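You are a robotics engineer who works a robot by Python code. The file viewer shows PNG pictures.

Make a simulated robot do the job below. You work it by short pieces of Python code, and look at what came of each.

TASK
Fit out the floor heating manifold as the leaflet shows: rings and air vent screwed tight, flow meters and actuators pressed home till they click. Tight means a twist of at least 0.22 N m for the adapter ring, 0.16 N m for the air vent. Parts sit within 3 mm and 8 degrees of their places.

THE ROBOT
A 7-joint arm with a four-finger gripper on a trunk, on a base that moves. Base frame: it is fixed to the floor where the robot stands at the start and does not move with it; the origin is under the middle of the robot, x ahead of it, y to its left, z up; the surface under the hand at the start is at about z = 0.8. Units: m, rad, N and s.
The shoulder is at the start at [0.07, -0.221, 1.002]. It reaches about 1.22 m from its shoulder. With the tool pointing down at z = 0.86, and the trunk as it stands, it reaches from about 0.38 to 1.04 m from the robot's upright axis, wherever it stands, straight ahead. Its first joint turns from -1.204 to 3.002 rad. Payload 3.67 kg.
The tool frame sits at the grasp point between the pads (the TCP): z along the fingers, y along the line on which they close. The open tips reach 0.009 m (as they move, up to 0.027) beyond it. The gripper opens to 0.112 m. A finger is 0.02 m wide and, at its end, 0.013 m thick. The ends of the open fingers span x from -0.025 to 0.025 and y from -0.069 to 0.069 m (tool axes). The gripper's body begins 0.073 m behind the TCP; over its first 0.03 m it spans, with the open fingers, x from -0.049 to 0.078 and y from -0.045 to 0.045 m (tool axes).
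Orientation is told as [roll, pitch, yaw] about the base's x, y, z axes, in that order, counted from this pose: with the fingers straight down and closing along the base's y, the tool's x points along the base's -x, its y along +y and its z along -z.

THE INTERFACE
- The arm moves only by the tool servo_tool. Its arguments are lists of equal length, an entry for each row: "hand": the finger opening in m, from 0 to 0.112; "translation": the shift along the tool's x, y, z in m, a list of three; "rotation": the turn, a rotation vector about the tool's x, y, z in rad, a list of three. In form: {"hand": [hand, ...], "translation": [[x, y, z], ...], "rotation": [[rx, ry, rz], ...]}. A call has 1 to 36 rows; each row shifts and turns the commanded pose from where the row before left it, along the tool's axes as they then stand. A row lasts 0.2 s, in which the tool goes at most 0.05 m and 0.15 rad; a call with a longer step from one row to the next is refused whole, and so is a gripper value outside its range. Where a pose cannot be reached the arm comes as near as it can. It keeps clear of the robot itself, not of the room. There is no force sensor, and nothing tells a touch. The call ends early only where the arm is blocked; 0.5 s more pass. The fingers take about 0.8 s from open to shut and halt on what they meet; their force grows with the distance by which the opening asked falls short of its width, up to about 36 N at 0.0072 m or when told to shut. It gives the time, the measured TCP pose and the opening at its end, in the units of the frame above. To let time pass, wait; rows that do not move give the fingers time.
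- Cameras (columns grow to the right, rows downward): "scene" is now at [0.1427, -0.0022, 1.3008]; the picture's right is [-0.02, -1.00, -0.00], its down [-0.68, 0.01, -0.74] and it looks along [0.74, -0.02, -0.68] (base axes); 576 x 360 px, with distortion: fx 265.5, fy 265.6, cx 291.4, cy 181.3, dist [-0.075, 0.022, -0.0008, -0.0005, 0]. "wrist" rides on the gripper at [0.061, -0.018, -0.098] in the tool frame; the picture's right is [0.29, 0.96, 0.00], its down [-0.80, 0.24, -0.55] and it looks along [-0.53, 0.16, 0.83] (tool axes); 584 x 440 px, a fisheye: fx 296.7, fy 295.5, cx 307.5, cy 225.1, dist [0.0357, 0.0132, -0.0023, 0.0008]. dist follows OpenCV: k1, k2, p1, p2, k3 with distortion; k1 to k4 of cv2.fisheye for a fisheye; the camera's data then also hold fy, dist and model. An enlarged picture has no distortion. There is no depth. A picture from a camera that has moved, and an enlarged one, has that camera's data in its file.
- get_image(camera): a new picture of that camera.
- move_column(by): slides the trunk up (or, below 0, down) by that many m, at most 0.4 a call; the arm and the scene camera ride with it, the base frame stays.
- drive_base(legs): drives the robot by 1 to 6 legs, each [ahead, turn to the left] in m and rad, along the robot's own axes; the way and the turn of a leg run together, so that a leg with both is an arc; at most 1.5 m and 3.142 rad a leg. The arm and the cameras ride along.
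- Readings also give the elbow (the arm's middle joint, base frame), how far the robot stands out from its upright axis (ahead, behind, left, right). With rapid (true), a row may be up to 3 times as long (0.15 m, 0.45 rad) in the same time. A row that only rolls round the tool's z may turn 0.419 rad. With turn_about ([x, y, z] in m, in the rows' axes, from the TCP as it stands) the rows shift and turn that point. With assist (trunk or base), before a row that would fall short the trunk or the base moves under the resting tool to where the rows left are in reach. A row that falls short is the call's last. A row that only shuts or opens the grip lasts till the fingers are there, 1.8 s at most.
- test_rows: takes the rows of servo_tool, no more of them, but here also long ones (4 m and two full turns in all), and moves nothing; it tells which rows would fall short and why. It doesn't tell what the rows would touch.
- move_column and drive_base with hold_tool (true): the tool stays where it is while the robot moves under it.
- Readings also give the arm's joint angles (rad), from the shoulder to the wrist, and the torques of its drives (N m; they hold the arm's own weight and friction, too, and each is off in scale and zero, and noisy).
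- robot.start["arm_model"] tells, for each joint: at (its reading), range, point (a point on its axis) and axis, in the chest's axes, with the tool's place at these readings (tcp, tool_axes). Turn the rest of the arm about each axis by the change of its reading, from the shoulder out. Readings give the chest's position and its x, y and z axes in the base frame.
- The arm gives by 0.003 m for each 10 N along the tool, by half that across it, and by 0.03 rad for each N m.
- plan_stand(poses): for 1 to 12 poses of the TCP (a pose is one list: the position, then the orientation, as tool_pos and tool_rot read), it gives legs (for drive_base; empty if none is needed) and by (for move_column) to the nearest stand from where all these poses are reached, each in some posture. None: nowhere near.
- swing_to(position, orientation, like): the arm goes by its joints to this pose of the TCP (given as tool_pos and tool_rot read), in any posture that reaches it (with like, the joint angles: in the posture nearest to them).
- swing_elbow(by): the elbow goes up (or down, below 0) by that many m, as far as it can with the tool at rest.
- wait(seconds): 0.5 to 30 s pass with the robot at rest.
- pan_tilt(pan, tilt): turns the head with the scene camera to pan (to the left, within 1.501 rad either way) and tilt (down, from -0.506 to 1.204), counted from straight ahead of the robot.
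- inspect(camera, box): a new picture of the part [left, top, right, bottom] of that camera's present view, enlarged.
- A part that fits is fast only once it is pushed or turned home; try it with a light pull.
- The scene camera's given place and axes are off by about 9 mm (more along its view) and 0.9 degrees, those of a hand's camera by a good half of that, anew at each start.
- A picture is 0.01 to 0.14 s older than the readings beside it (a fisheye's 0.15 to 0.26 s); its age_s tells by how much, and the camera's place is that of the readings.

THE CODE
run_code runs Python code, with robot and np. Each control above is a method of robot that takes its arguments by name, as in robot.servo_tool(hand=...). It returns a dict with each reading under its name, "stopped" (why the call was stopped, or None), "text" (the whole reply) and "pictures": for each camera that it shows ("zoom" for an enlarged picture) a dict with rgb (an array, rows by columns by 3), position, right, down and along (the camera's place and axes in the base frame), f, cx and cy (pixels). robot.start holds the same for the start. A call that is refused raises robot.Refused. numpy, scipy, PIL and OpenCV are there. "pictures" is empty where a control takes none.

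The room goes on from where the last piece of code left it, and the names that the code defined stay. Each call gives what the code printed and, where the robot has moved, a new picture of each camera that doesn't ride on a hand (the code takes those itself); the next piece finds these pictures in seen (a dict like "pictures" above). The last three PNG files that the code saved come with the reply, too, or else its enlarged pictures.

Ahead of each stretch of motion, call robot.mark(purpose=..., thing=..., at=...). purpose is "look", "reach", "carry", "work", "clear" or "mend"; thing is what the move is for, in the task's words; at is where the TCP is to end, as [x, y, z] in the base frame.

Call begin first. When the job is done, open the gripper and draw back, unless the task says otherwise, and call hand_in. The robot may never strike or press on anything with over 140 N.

Request:
begin()

```text
The code runs in /workdir/runs/start0.
time: 0.0
tool_pos: [0.5708, 0.1559, 1.1595]
tool_rot: [0.001, -0.001, 0.0]
grip_width: 0.112
joint angles: [2.913, -0.101, 0.681, 1.648, -0.07, -1.251, 0.707]
joint torques: [35.32, 18.36, 0.11, -19.43, 0.03, -0.08, 0.29]
elbow: [0.22, -0.1453, 1.4978]
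trunk travel left (down, up): [-0.45, 0.39]
robot x, y, heading: [-0.002, -0.0043, 0.001]
stands out: [0.635, 0.28, 0.3, 0.3]
chest position: [-0.0006, 0.0007, 1.0021]
chest axes: [[1.0, 0.0, -0.0001], [0.0, 1.0, 0.0001], [0.0001, -0.0001, 1.0]]
head pan, tilt: [-0.023, 0.742]
at 0 s; pictures: scene
```

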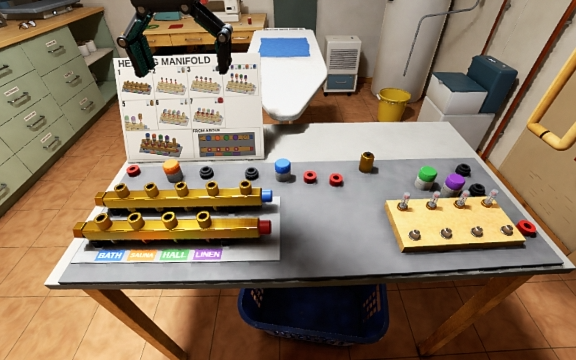

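```python
print(robot.start.keys())
print(robot.start['arm_model'])
print({k:v for k,v in robot.start['pictures']['scene'].items() if k!='rgb'})
from PIL import Image
def save(rgb,name,s=1):
    im=Image.fromarray(np.asarray(rgb).astype(np.uint8))
    if s!=1: im=im.resize((int(im.width*s),int(im.height*s)),Image.LANCZOS)
    im.save(name)
r=robot.inspect(camera='scene',box=[105,45,275,170])
print(r['text'])
z=r['pictures']['zoom'];print(z['rgb'].shape)
save(z['rgb'],'leaf.png')
r=robot.get_image(camera='wrist'); print(r['text']); save(r['pictures']['wrist']['rgb'],'w.png')
print({k:v for k,v in r['pictures']['wrist'].items() if k!='rgb'})
```

```text
dict_keys(['stopped', 'text', 'time', 'tool_pos', 'tool_rot', 'grip_width', 'joint angles', 'joint torques', 'elbow', 'trunk travel left (down, up)', 'robot x, y, heading', 'stands out', 'chest position', 'chest axes', 'head pan, tilt', 'pictures', 'arm_model'])
{'at': [2.91208, -0.1014, 0.68138, 1.64846, -0.07034, -1.25192, 0.70721], 'range': [[-1.15192, 2.96706], [-0.40143, 2.56563], [-2.56563, 2.56563], [0.03491, 2.51327], [-2.86234, 2.86234], [-2.00713, 2.00713], [-3.00197, 3.00197]], 'point': [[0.0699, -0.1361, 0.0001], [0.0699, -0.2214, 0.0001], [0.1052, -0.2056, 0.1512], [0.2146, -0.1457, 0.4952], [0.3359, -0.0455, 0.4817], [0.5715, 0.1559, 0.3794], [0.5716, 0.1559, 0.3244]], 'axis': [[0.0, -1.0, 0.0001], [0.9738, 0.0, -0.2274], [0.2262, 0.1014, 0.9688], [-0.6313, 0.7727, 0.0665], [0.722, 0.6169, -0.3132], [0.6497, -0.7602, 0.0003], [0.0003, -0.0001, -1.0]], 'slides': [False, False, False, False, False, False, False], 'tcp': [0.5716, 0.1558, 0.1579], 'tool_axes': [[-1.0, 0.0, -0.0003], [0.0, 1.0, -0.0001], [0.0003, -0.0001, -1.0]]}
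{'position': array([ 0.1427, -0.0022,  1.3008]), 'right': array([-2.190e-02, -9.998e-01, -1.000e-04]), 'down': array([-0.6761,  0.0149, -0.7367]), 'along': array([ 0.7365, -0.0161, -0.6762]), 'f': 265.5, 'cx': 291.4, 'cy': 181.3, 'fy': 265.6, 'dist': array([-0.075 ,  0.022 , -0.0008, -0.0005,  0.    ]), 'model': 'radial', 'age_s': 0.043}
2.73 times; it has an f, cx and cy of its own
(358, 576, 3)
taken
{'position': array([0.5113, 0.1373, 1.2577]), 'right': array([-0.2884,  0.9575, -0.001 ]), 'down': array([0.7967, 0.2405, 0.5545]), 'along': array([ 0.5312,  0.1591, -0.8321]), 'f': 296.7, 'cx': 307.5, 'cy': 225.1, 'fy': 295.5, 'dist': array([ 0.0357,  0.0132, -0.0023,  0.0008]), 'model': 'fisheye', 'age_s': 0.188}
at 0 s; pictures: leaf.png, w.png
```

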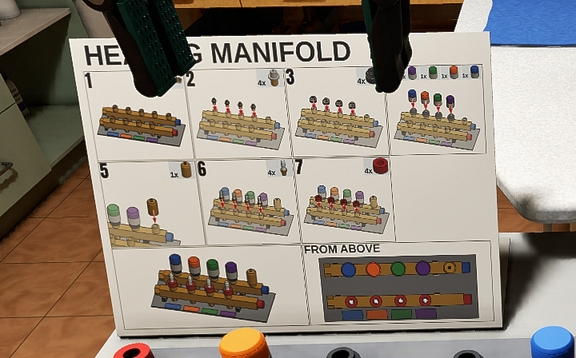

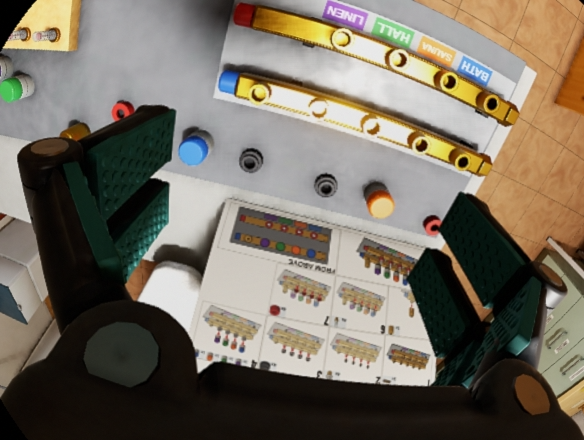

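```python
def zoom(box,name=None,cam='scene',s=1):
    r=robot.inspect(camera=cam,box=box); z=r['pictures']['zoom']
    if name: save(z['rgb'],name,s)
    return z
zoom([115,58,195,108],'a.png',s=2)
zoom([185,58,265,108],'b.png',s=2)
zoom([120,92,200,142],'c.png',s=2)
```

```text
at 0 s; pictures: a.png, b.png, c.png
```

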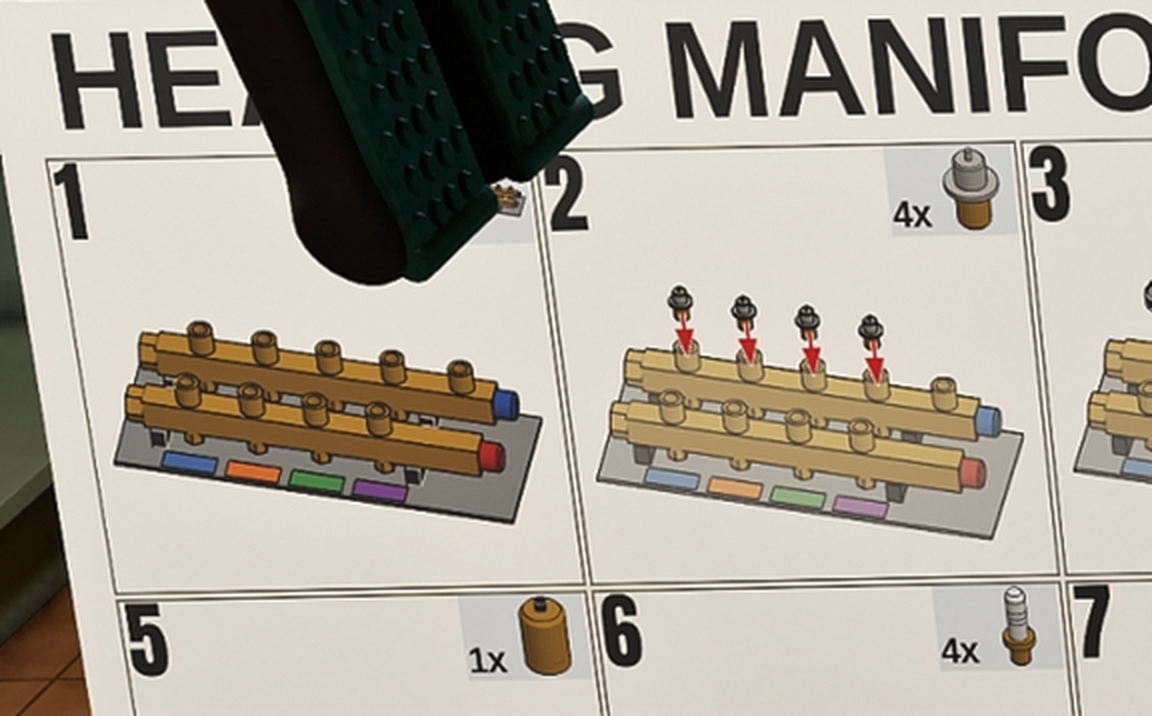

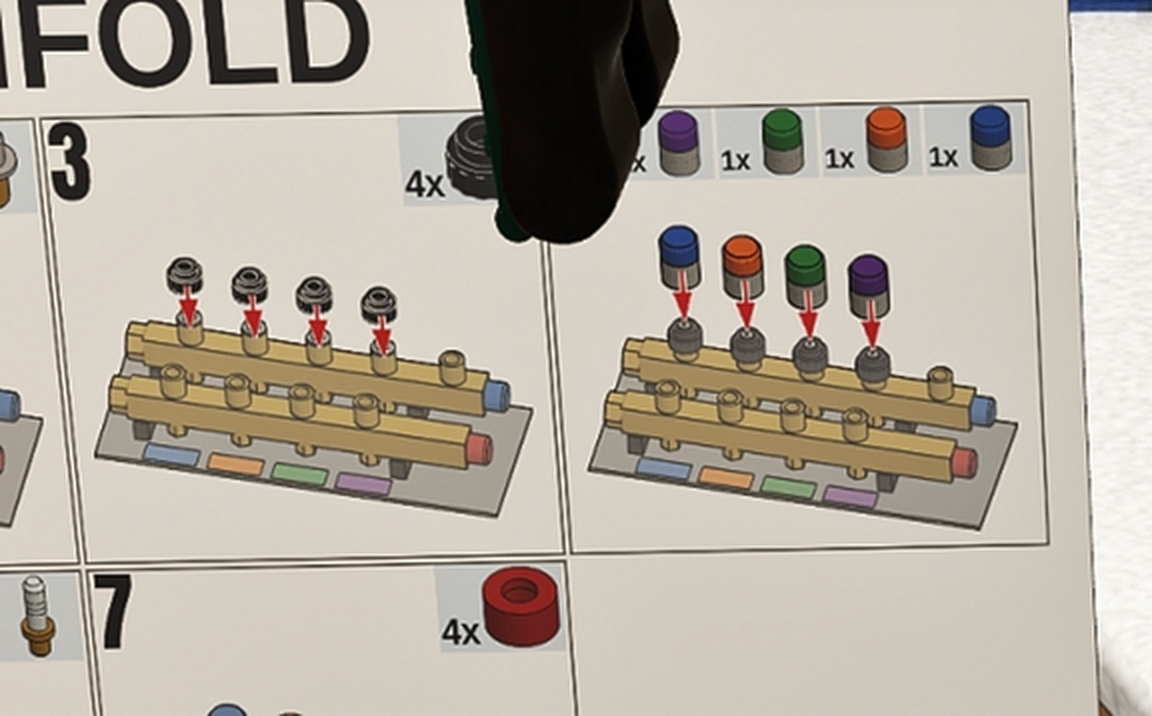

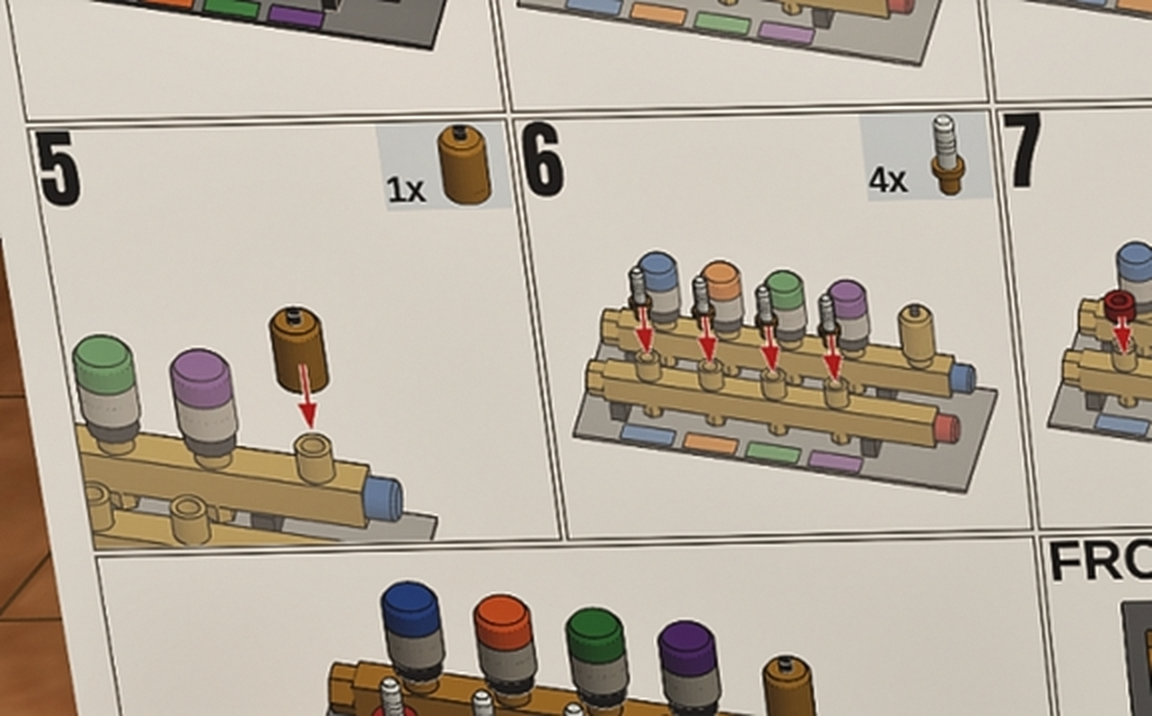

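```python
zoom([180,92,260,142],'a.png',s=2)
zoom([125,120,205,170],'b.png',s=2)
zoom([190,120,270,170],'c.png',s=2)
```

```text
at 0 s; pictures: a.png, b.png, c.png
```

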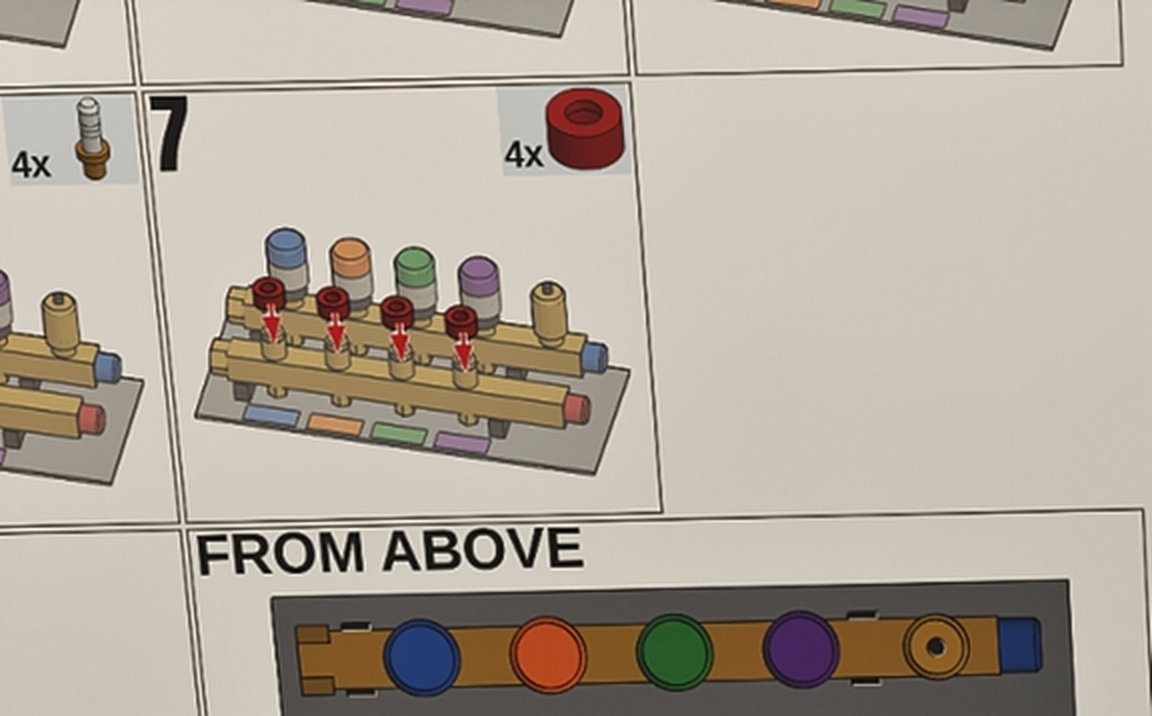

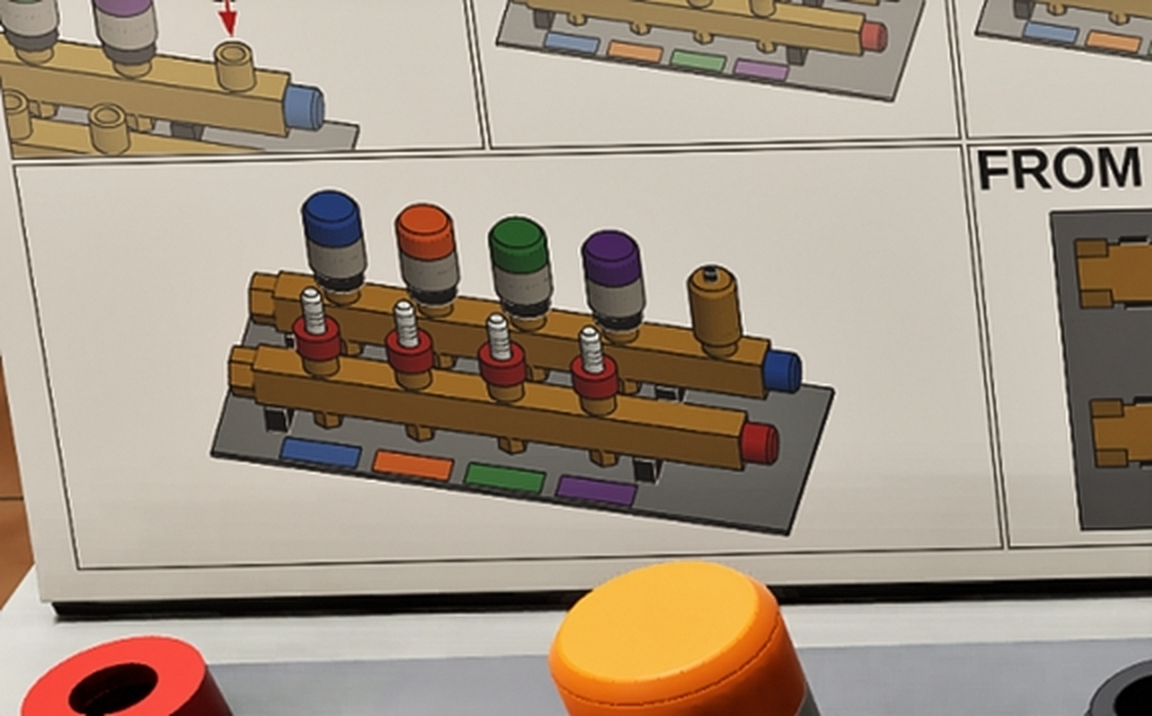

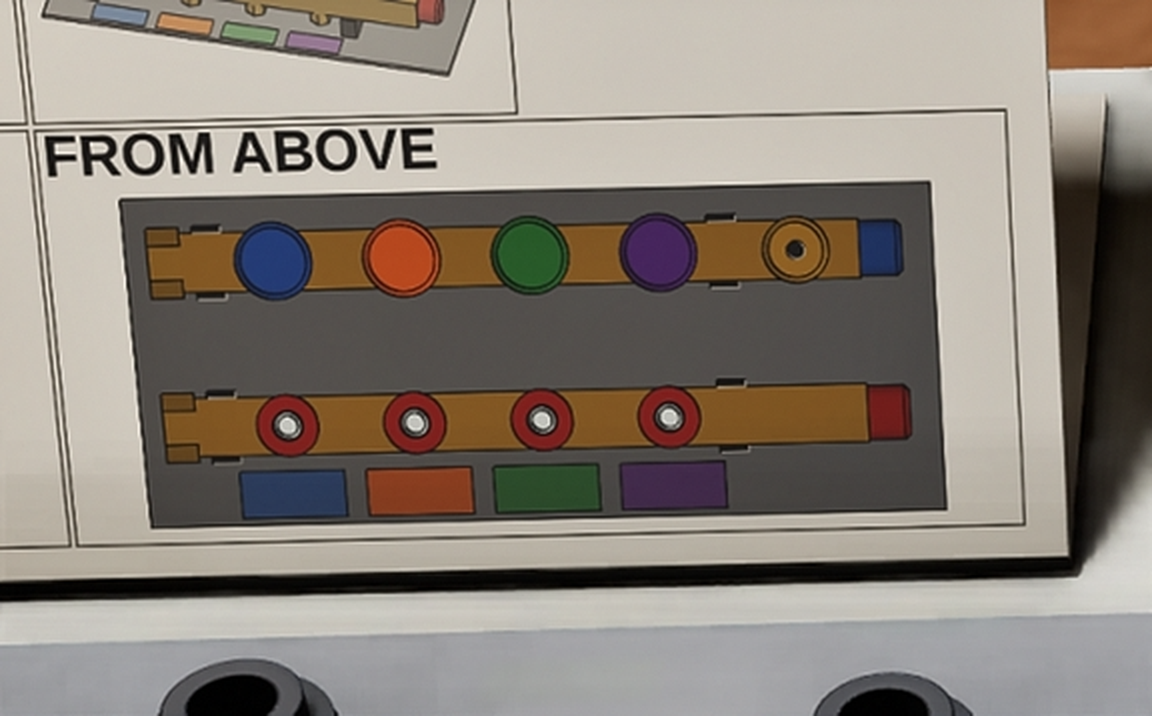

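```python
zoom([60,150,300,275],'a.png',s=2)
zoom([230,135,400,215],'b.png',s=2)
zoom([375,150,555,262],'c.png',s=2)
```

```text
at 0 s; pictures: a.png, b.png, c.png
```

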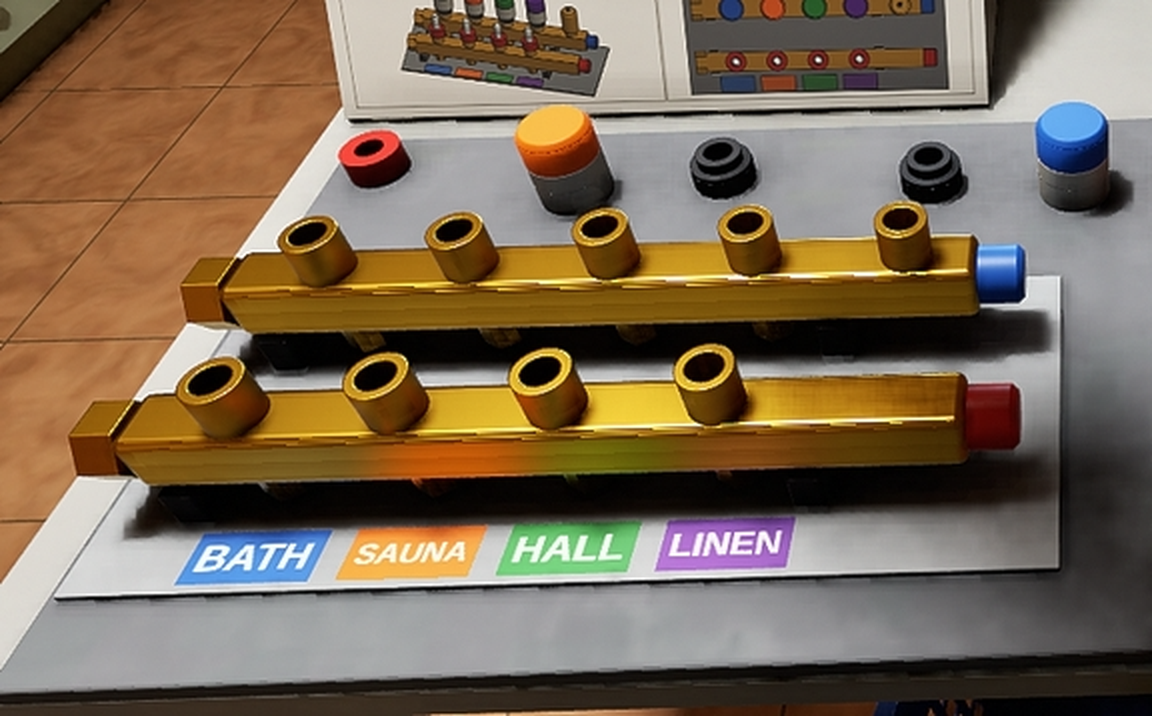

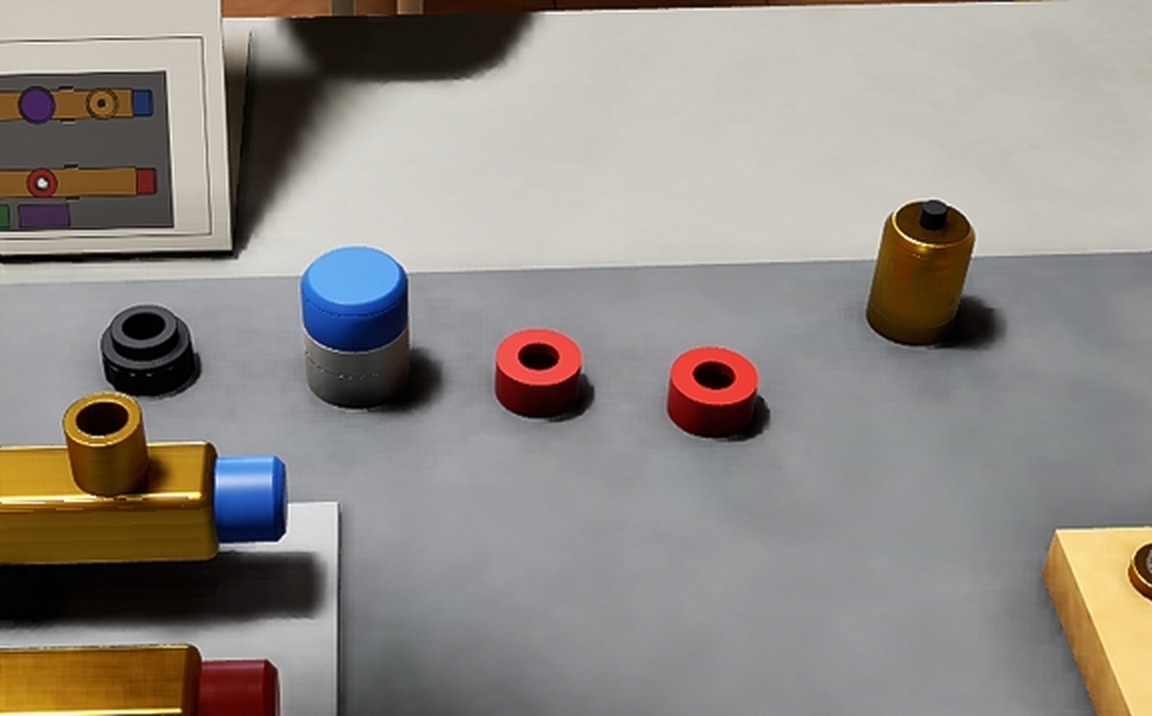

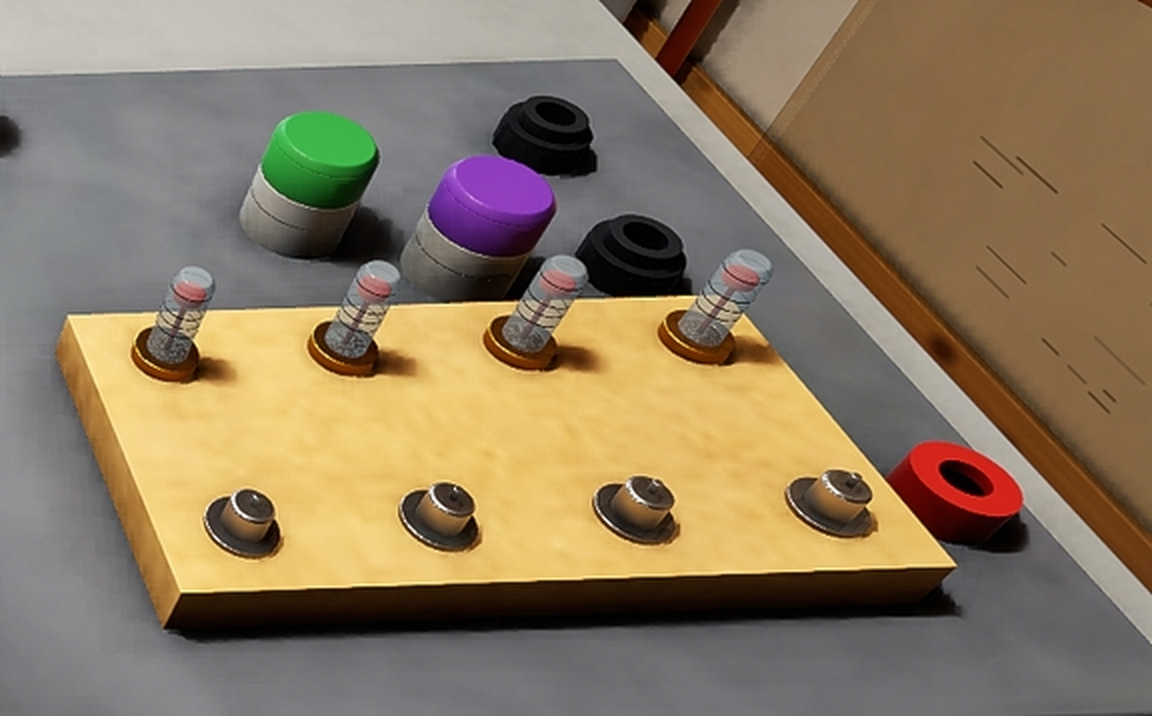

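```python
import cv2, pickle, os
from scipy.spatial.transform import Rotation as Rot
from scipy.optimize import least_squares
np.set_printoptions(precision=4,suppress=True,linewidth=150)
R0=np.diag([-1.,1.,-1.])
def Rtool(rpy): return Rot.from_euler('xyz',rpy).as_matrix()@R0
def camR(p): return np.stack([p['right'],p['down'],p['along']],1)
def ray(p,u,v):
    m=p.get('model')
    K=np.array([[p['f'],0,p['cx']],[0,p.get('fy',p['f']),p['cy']],[0,0,1.]])
    pt=np.array([[[u,v]]],float)
    if m=='fisheye': xy=cv2.fisheye.undistortPoints(pt,K,np.array(p['dist'],float))[0,0]
    elif m=='radial': xy=cv2.undistortPoints(pt,K,np.array(p['dist'],float))[0,0]
    else: xy=np.array([(u-p['cx'])/p['f'],(v-p['cy'])/p.get('fy',p['f'])])
    d=camR(p)@np.array([xy[0],xy[1],1.]); return d/np.linalg.norm(d)
def onz(p,u,v,z):
    d=ray(p,u,v); o=np.array(p['position']); return o+d*(z-o[2])/d[2]
z=zoom([60,150,300,275]); print({k:v for k,v in z.items() if k!='rgb'})
for n,(u,v) in dict(b1=(308,234),b2=(455,229),b3=(601,226),b4=(746,221),b5=(901,217),f1=(210,380),f2=(377,375),f3=(541,370),f4=(705,365)).items():
    print(n,onz(z,u/2,v/2,0.88))
for n,(u,v) in dict(pl1=(55,598),pl2=(1060,568),pl3=(1060,277)).items(): print(n,onz(z,u/2,v/2,0.805))
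zoom([105,0,245,90],'a.png',s=2)
zoom([150,60,440,280],'b.png',cam='wrist',s=2)
zoom([0,0,584,440],'c.png',cam='wrist',s=2)
```

```text
{'position': array([ 0.1427, -0.0022,  1.3008]), 'right': array([-0.0219, -0.9998, -0.0001]), 'down': array([-0.6761,  0.0149, -0.7367]), 'along': array([ 0.7365, -0.0161, -0.6762]), 'f': 605.2, 'cx': 556.1, 'cy': 103.4, 'age_s': 0.043}
b1 [0.5897 0.3918 0.88  ]
b2 [0.5918 0.3194 0.88  ]
b3 [0.5924 0.2464 0.88  ]
b4 [0.5945 0.1739 0.88  ]
b5 [0.5957 0.0955 0.88  ]
f1 [0.4959 0.3915 0.88  ]
f2 [0.4972 0.3185 0.88  ]
f3 [0.4985 0.2462 0.88  ]
f4 [0.4998 0.1733 0.88  ]
pl1 [0.434  0.4653 0.805 ]
pl2 [0.4391 0.0152 0.805 ]
pl3 [0.6242 0.017  0.805 ]
at 0 s; pictures: a.png, b.png, c.png
```

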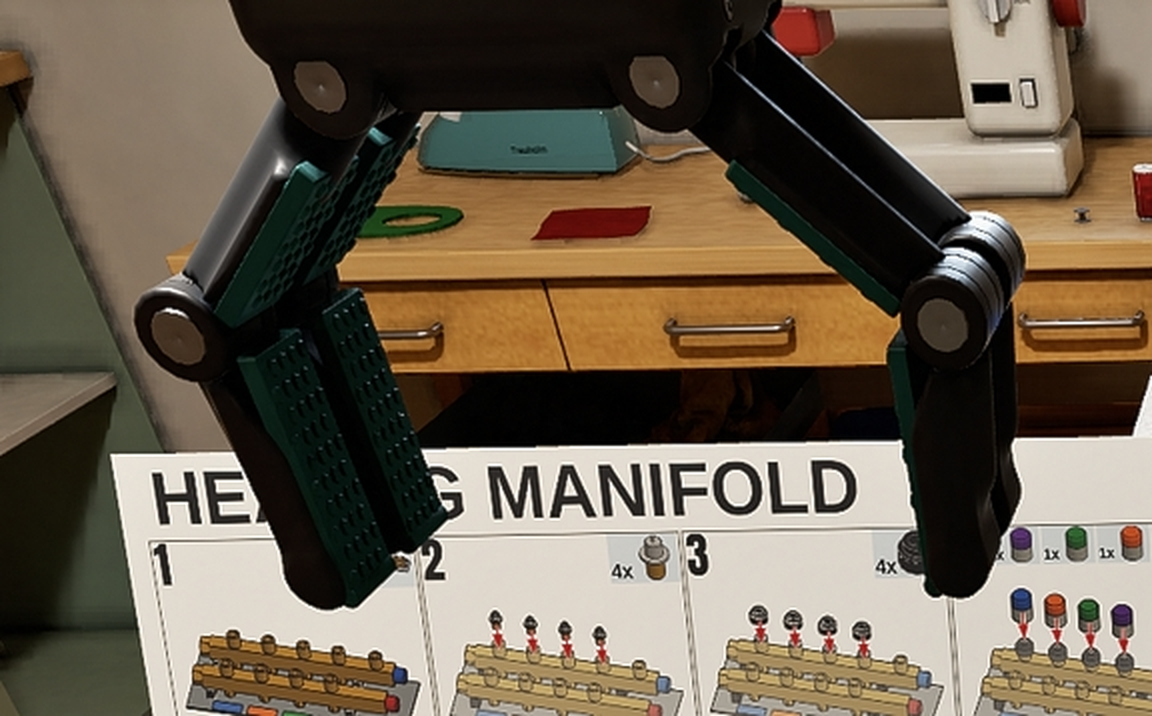

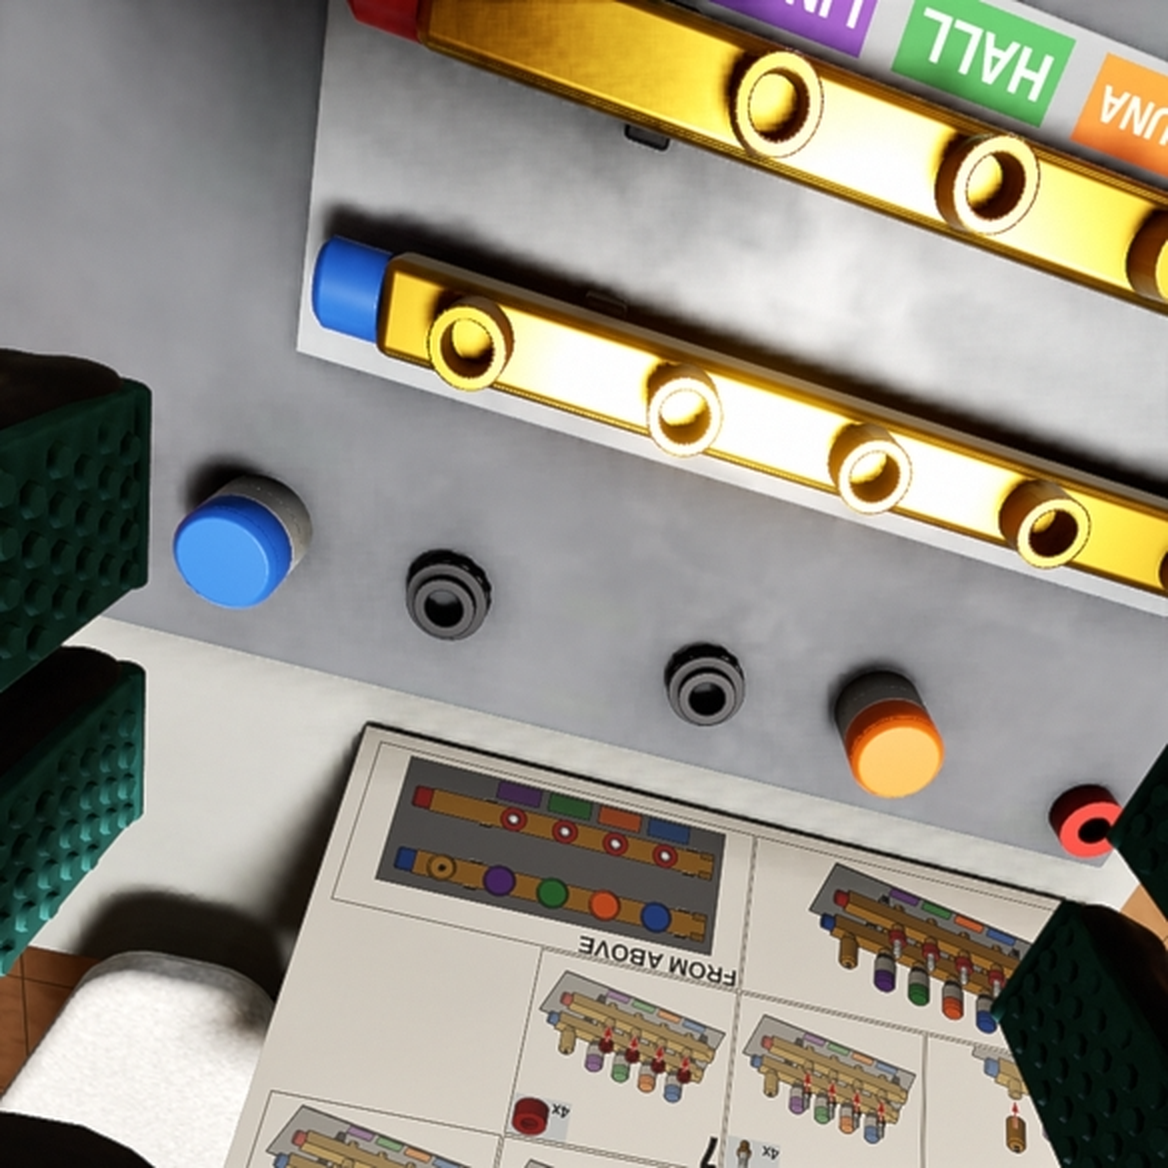

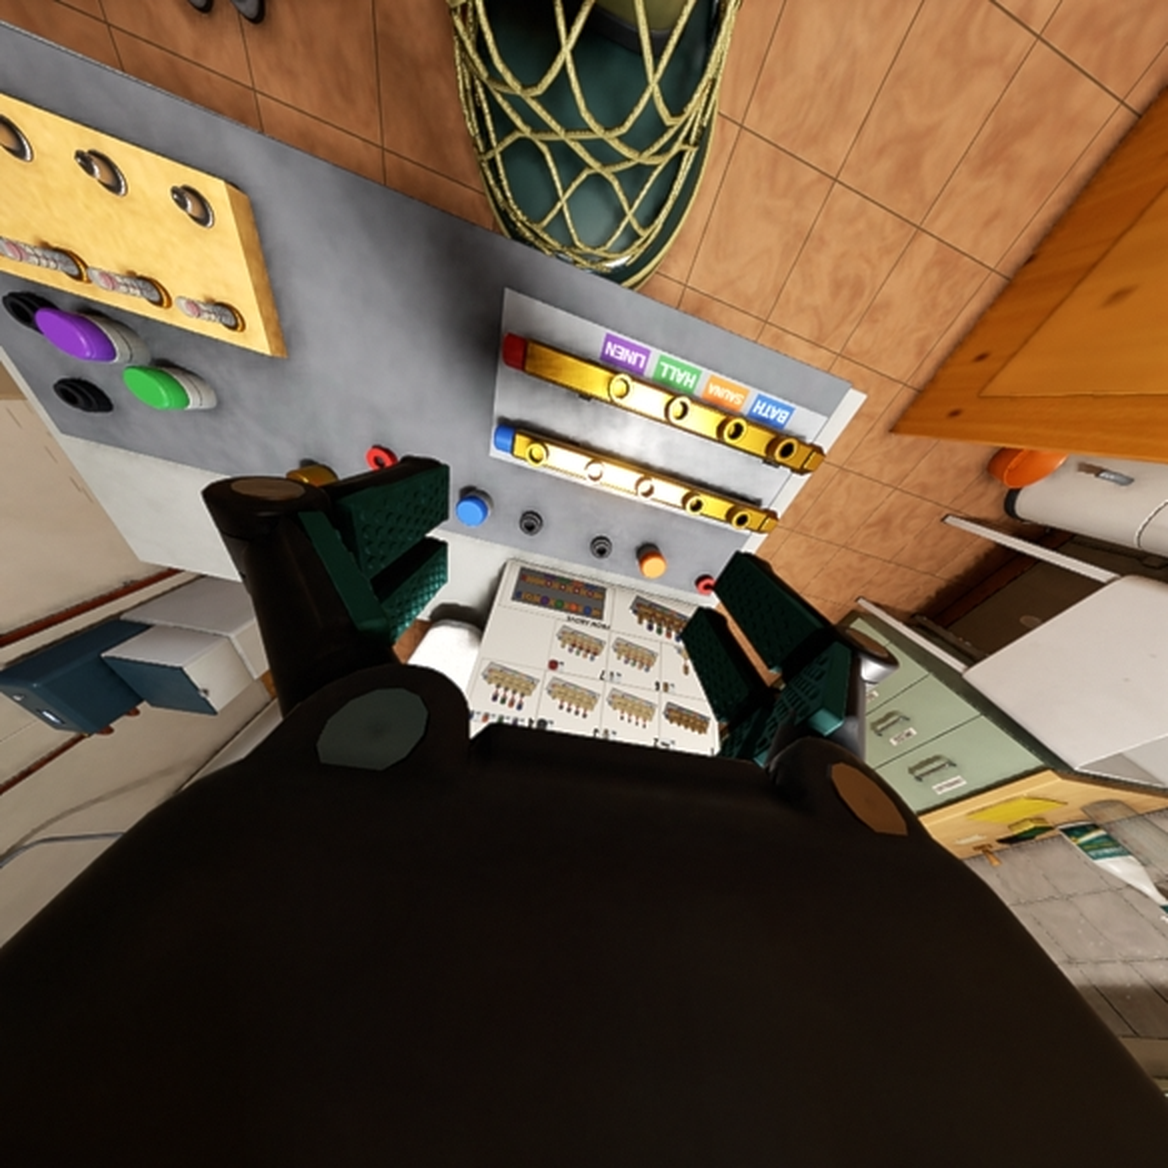

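```python
LIB=r'''
import numpy as np, cv2, pickle, time
from PIL import Image
from scipy.spatial.transform import Rotation as Rot
from scipy.optimize import least_squares, minimize
from scipy.ndimage import map_coordinates, gaussian_filter
def proj(p,P):
    P=np.atleast_2d(np.array(P,float)); X=(P-np.array(p['position']))@camR(p)
    m=p.get('model'); f=p['f']; fy=p.get('fy',f)
    x=X[:,0]/X[:,2]; y=X[:,1]/X[:,2]
    if m=='fisheye':
        r=np.hypot(X[:,0],X[:,1]); th=np.arctan2(r,X[:,2]); k=p['dist']
        td=th*(1+k[0]*th**2+k[1]*th**4+k[2]*th**6+k[3]*th**8)
        x=X[:,0]/np.maximum(r,1e-9)*td; y=X[:,1]/np.maximum(r,1e-9)*td
    elif m=='radial':
        k1,k2,p1,p2,k3=p['dist']; r2=x*x+y*y; g=1+k1*r2+k2*r2**2+k3*r2**3
        x,y=x*g+2*p1*x*y+p2*(r2+2*x*x), y*g+p1*(r2+2*y*y)+2*p2*x*y
    return np.stack([p['cx']+f*x,p['cy']+fy*y],1)
def tile(ims,name,cols=3,labels=None):
    h=max(i.shape[0] for i in ims); w=max(i.shape[1] for i in ims); rows=(len(ims)+cols-1)//cols
    o=np.zeros((rows*h,min(cols,len(ims))*w,3),np.uint8)
    for k,i in enumerate(ims):
        i=np.ascontiguousarray(i).copy()
        if labels: cv2.putText(i,str(labels[k]),(4,16),0,0.55,(0,255,255),1,cv2.LINE_AA)
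        o[k//cols*h:k//cols*h+i.shape[0],k%cols*w:k%cols*w+i.shape[1]]=i
    save(o,name)
def rect(p,P,half=0.025,n=380,gam=1.0):
    # top-down view on plane z=P[2]; up = +x, right = -y
    s=(np.arange(n)-(n-1)/2)*2*half/n
    A,B=np.meshgrid(s,s)
    W=np.stack([P[0]-B.ravel(),P[1]-A.ravel(),np.full(n*n,P[2])],1)
    uv=proj(p,W).astype(np.float32).reshape(n,n,2)
    im=cv2.remap(np.asarray(p['rgb']),uv[...,0],uv[...,1],cv2.INTER_CUBIC)
    if gam!=1: im=(255*(im/255.)**gam).astype(np.uint8)
    return im
def circ(C,r,n=90):
    a=np.linspace(0,2*np.pi,n,endpoint=False)
    return np.array(C)+np.stack([r*np.cos(a),r*np.sin(a),0*a],1)
'''
exec(LIB)
ST=dict(robot.start)
def full(cam): return robot.get_image(camera=cam)['pictures'][cam]
def shot(cam,P,half=0.025,fp=None):
    fp=fp or full(cam)
    c=proj(fp,P)[0]; d=np.linalg.norm(np.array(P)-fp['position']); h=max(half/d*fp['f'],14)
    W,H=(576,360) if cam=='scene' else (584,440)
    hw=h*1.6 if cam=='scene' else h
    box=[max(0,c[0]-hw),max(0,c[1]-h),min(W,c[0]+hw),min(H,c[1]+h)]
    z=robot.inspect(camera=cam,box=[int(round(b)) for b in box])['pictures']['zoom']
    z=dict(z); z['cam']=cam; z['tp']=np.array(ST['tool_pos']); z['tR']=Rtool(ST['tool_rot']); z['gw']=ST['grip_width']; z['chest']=np.array(ST['chest position'])
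    return z
ports=dict(b1=[0.5897,0.3918],b2=[0.5918,0.3194],b3=[0.5924,0.2464],b4=[0.5945,0.1739],b5=[0.5957,0.0955],f1=[0.4959,0.3915],f2=[0.4972,0.3185],f3=[0.4985,0.2462],f4=[0.4998,0.1733])
fs=full('scene'); fw=full('wrist')
S0={k:shot('scene',v+[0.88],0.04,fs) for k,v in ports.items()}
W0={k:shot('wrist',v+[0.88],0.04,fw) for k,v in ports.items()}
print(S0['b1']['f'],S0['b1']['rgb'].shape,W0['b1']['f'],W0['b1']['rgb'].shape)
tile([rect(S0[k],ports[k]+[0.88],0.03) for k in ports],'a.png',3,list(ports))
tile([rect(W0[k],ports[k]+[0.88],0.03) for k in ports],'b.png',3,list(ports))
```

```text
3054.6 (358, 576, 3) 2178.6 (584, 584, 3)
at 0 s; pictures: a.png, b.png
```

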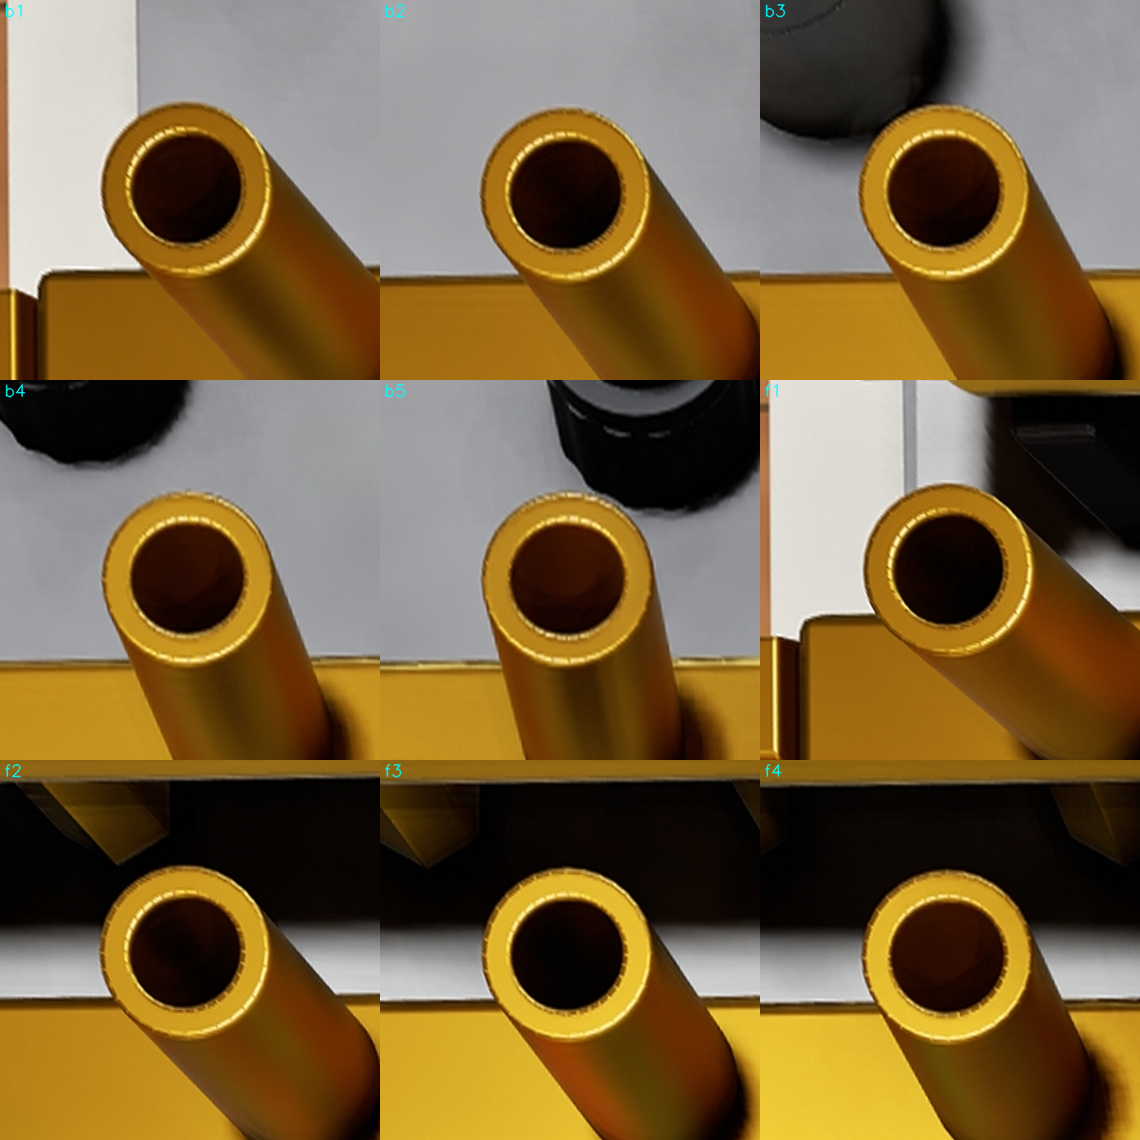

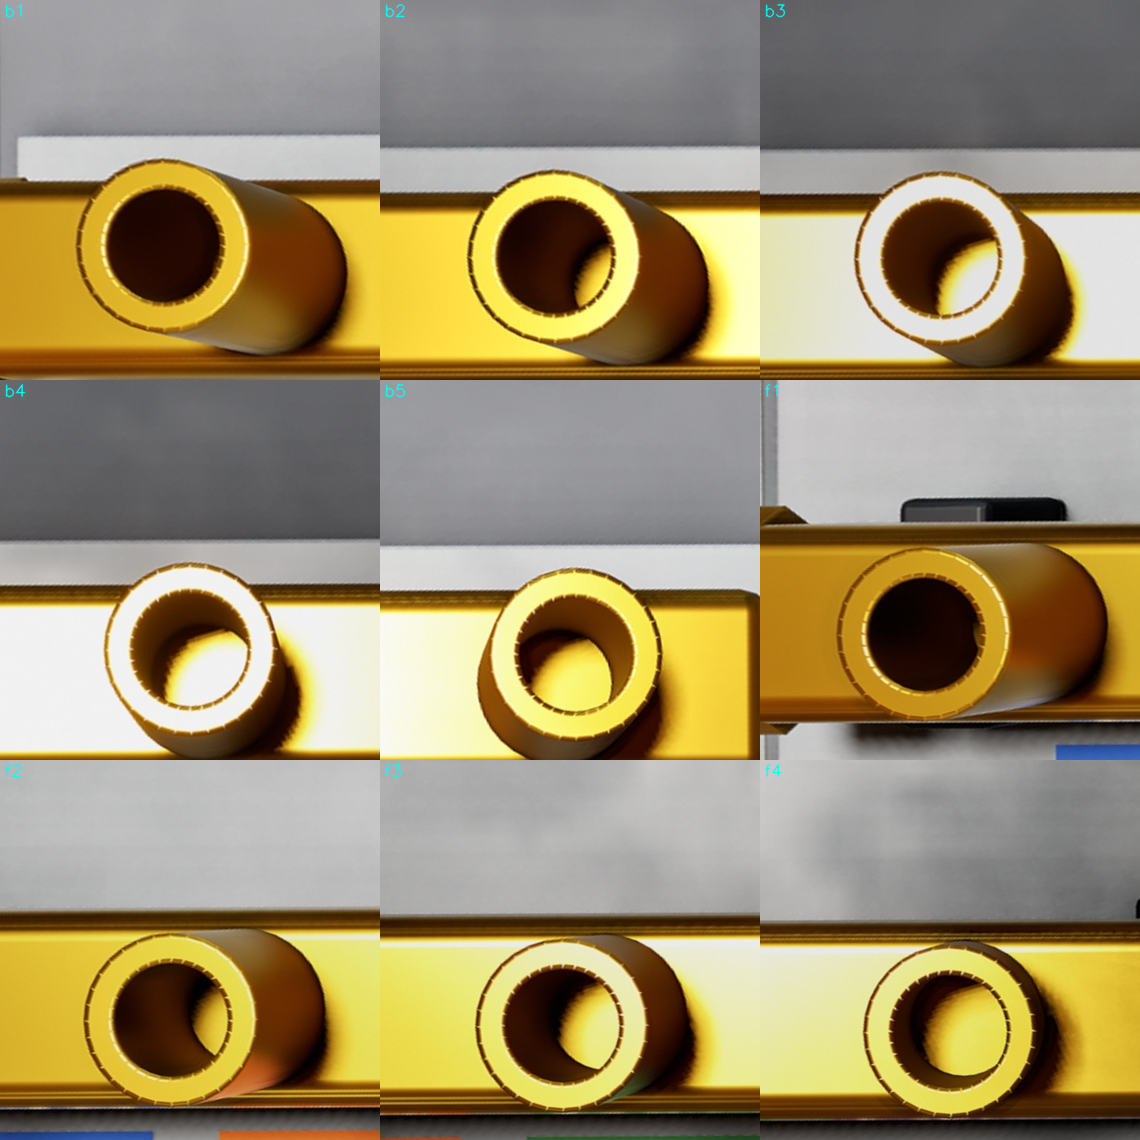

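```python
LIB2=r'''
def fitc(p,P,radii,half=0.03,search=0.014,rtol=0.06,n=380,gam=0.7,arcs=None,sig=1.0):
    im=rect(p,P,half,n,gam); g=gaussian_filter(im.astype(float),(sig,sig,0))
    gy,gx=np.gradient(g,axis=(0,1)); px=2*half/n
    a=np.linspace(0,2*np.pi,120,endpoint=False)
    if arcs is not None: a=arcs
    ca,sa=np.cos(a),np.sin(a)
    def sc(cx,cy,rs,order=1):
        t=0
        for r in rs:
            u=cx+r*ca; v=cy+r*sa
            e=0
            for c in range(3):
                e=e+(map_coordinates(gx[...,c],[v,u],order=order)*ca+map_coordinates(gy[...,c],[v,u],order=order)*sa)**2
            t+=np.mean(e**0.25)
        return t
    r0=np.array(radii)/px; c0=(n-1)/2
    # coarse by correlation
    g2=gaussian_filter(im.astype(float),(1.5,1.5,0)); hy,hx=np.gradient(g2,axis=(0,1))
    S=int(search/px); best=(-1,)
    o=np.arange(-S,S+1,2); OX,OY=np.meshgrid(o,o)
    for s in np.linspace(1-rtol,1+rtol,7):
        T=np.zeros(OX.shape)
        for r in r0*s:
            for cc,ss in zip(ca[::2],sa[::2]):
                u=np.clip(np.round(c0+OX+r*cc).astype(int),0,n-1); v=np.clip(np.round(c0+OY+r*ss).astype(int),0,n-1)
                T+=(((hx[v,u]*cc+hy[v,u]*ss)**2).sum(-1))**0.25
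        k=np.unravel_index(T.argmax(),T.shape)
        if T[k]>best[0]: best=(T[k],c0+OX[k],c0+OY[k],s)
    x0=np.r_[best[1],best[2],r0*best[3]]
    res=minimize(lambda x:-sc(x[0],x[1],x[2:]),x0,method='Nelder-Mead',options=dict(xatol=0.03,fatol=1e-3,initial_simplex=np.vstack([x0,x0+np.eye(len(x0))*1.0])))
    x=res.x; C=np.array([P[0]-(x[1]-c0)*px,P[1]-(x[0]-c0)*px,P[2]])
    vis=im.copy()
    for r in x[2:]:
        for cc,ss in zip(ca[::2],sa[::2]): cv2.circle(vis,(int(round((x[0]+r*cc)*16)),int(round((x[1]+r*ss)*16))),14,(0,255,255),-1,cv2.LINE_AA,4)
    cv2.drawMarker(vis,(int(round(x[0])),int(round(x[1]))),(0,255,255),0,8,1)
    return C,x[2:]*px,vis
'''
exec(LIB2)
OBS=[]
def addobs(p,name,C,r=None,w=1.0):
    X=(np.array(C)-np.array(p['position']))@camR(p)
    OBS.append(dict(name=name,cam=p['cam'],d=X/np.linalg.norm(X),pos=np.array(p['position']),R=camR(p),tp=p['tp'],tR=p['tR'],w=w,ang=None if r is None else np.array(r)/np.linalg.norm(X),t=ST['time']))
for D,fn in ((S0,'a.png'),(W0,'b.png')):
    vs=[]
    for k in ports:
        C,r,v=fitc(D[k],ports[k]+[0.88],[0.0134,0.0092]); vs.append(v); print(k,C,r*1000); addobs(D[k],k,C,r)
    tile(vs,fn,3,list(ports))
```

```text
b1 [0.5903 0.3928 0.88  ] [13.0913  9.0222]
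b2 [0.5914 0.3203 0.88  ] [12.9448  8.7792]
b3 [0.5923 0.2474 0.88  ] [13.4499  8.8307]
b4 [0.5933 0.1744 0.88  ] [13.3926  8.8946]
b5 [0.5944 0.0959 0.88  ] [13.521   8.9752]
f1 [0.4961 0.3918 0.88  ] [13.3913  8.7342]
f2 [0.4971 0.3193 0.88  ] [13.4596  8.8209]
f3 [0.498  0.2467 0.88  ] [13.4211  8.8765]
f4 [0.499  0.1738 0.88  ] [13.4161  8.9681]
b1 [0.5812 0.3957 0.88  ] [13.3403  9.2671]
b2 [0.5813 0.3218 0.88  ] [13.1184  9.0289]
b3 [0.5818 0.248  0.88  ] [13.4812  9.2334]
b4 [0.5822 0.1741 0.88  ] [13.3824  9.2718]
b5 [0.5826 0.0946 0.88  ] [13.3789  9.2206]
f1 [0.4857 0.3955 0.88  ] [13.2162  8.9478]
f2 [0.4862 0.3214 0.88  ] [13.1507  9.0015]
f3 [0.4866 0.2474 0.88  ] [13.0996  9.0931]
f4 [0.4869 0.1737 0.88  ] [13.3161  9.3088]
at 0 s; pictures: a.png, b.png
```

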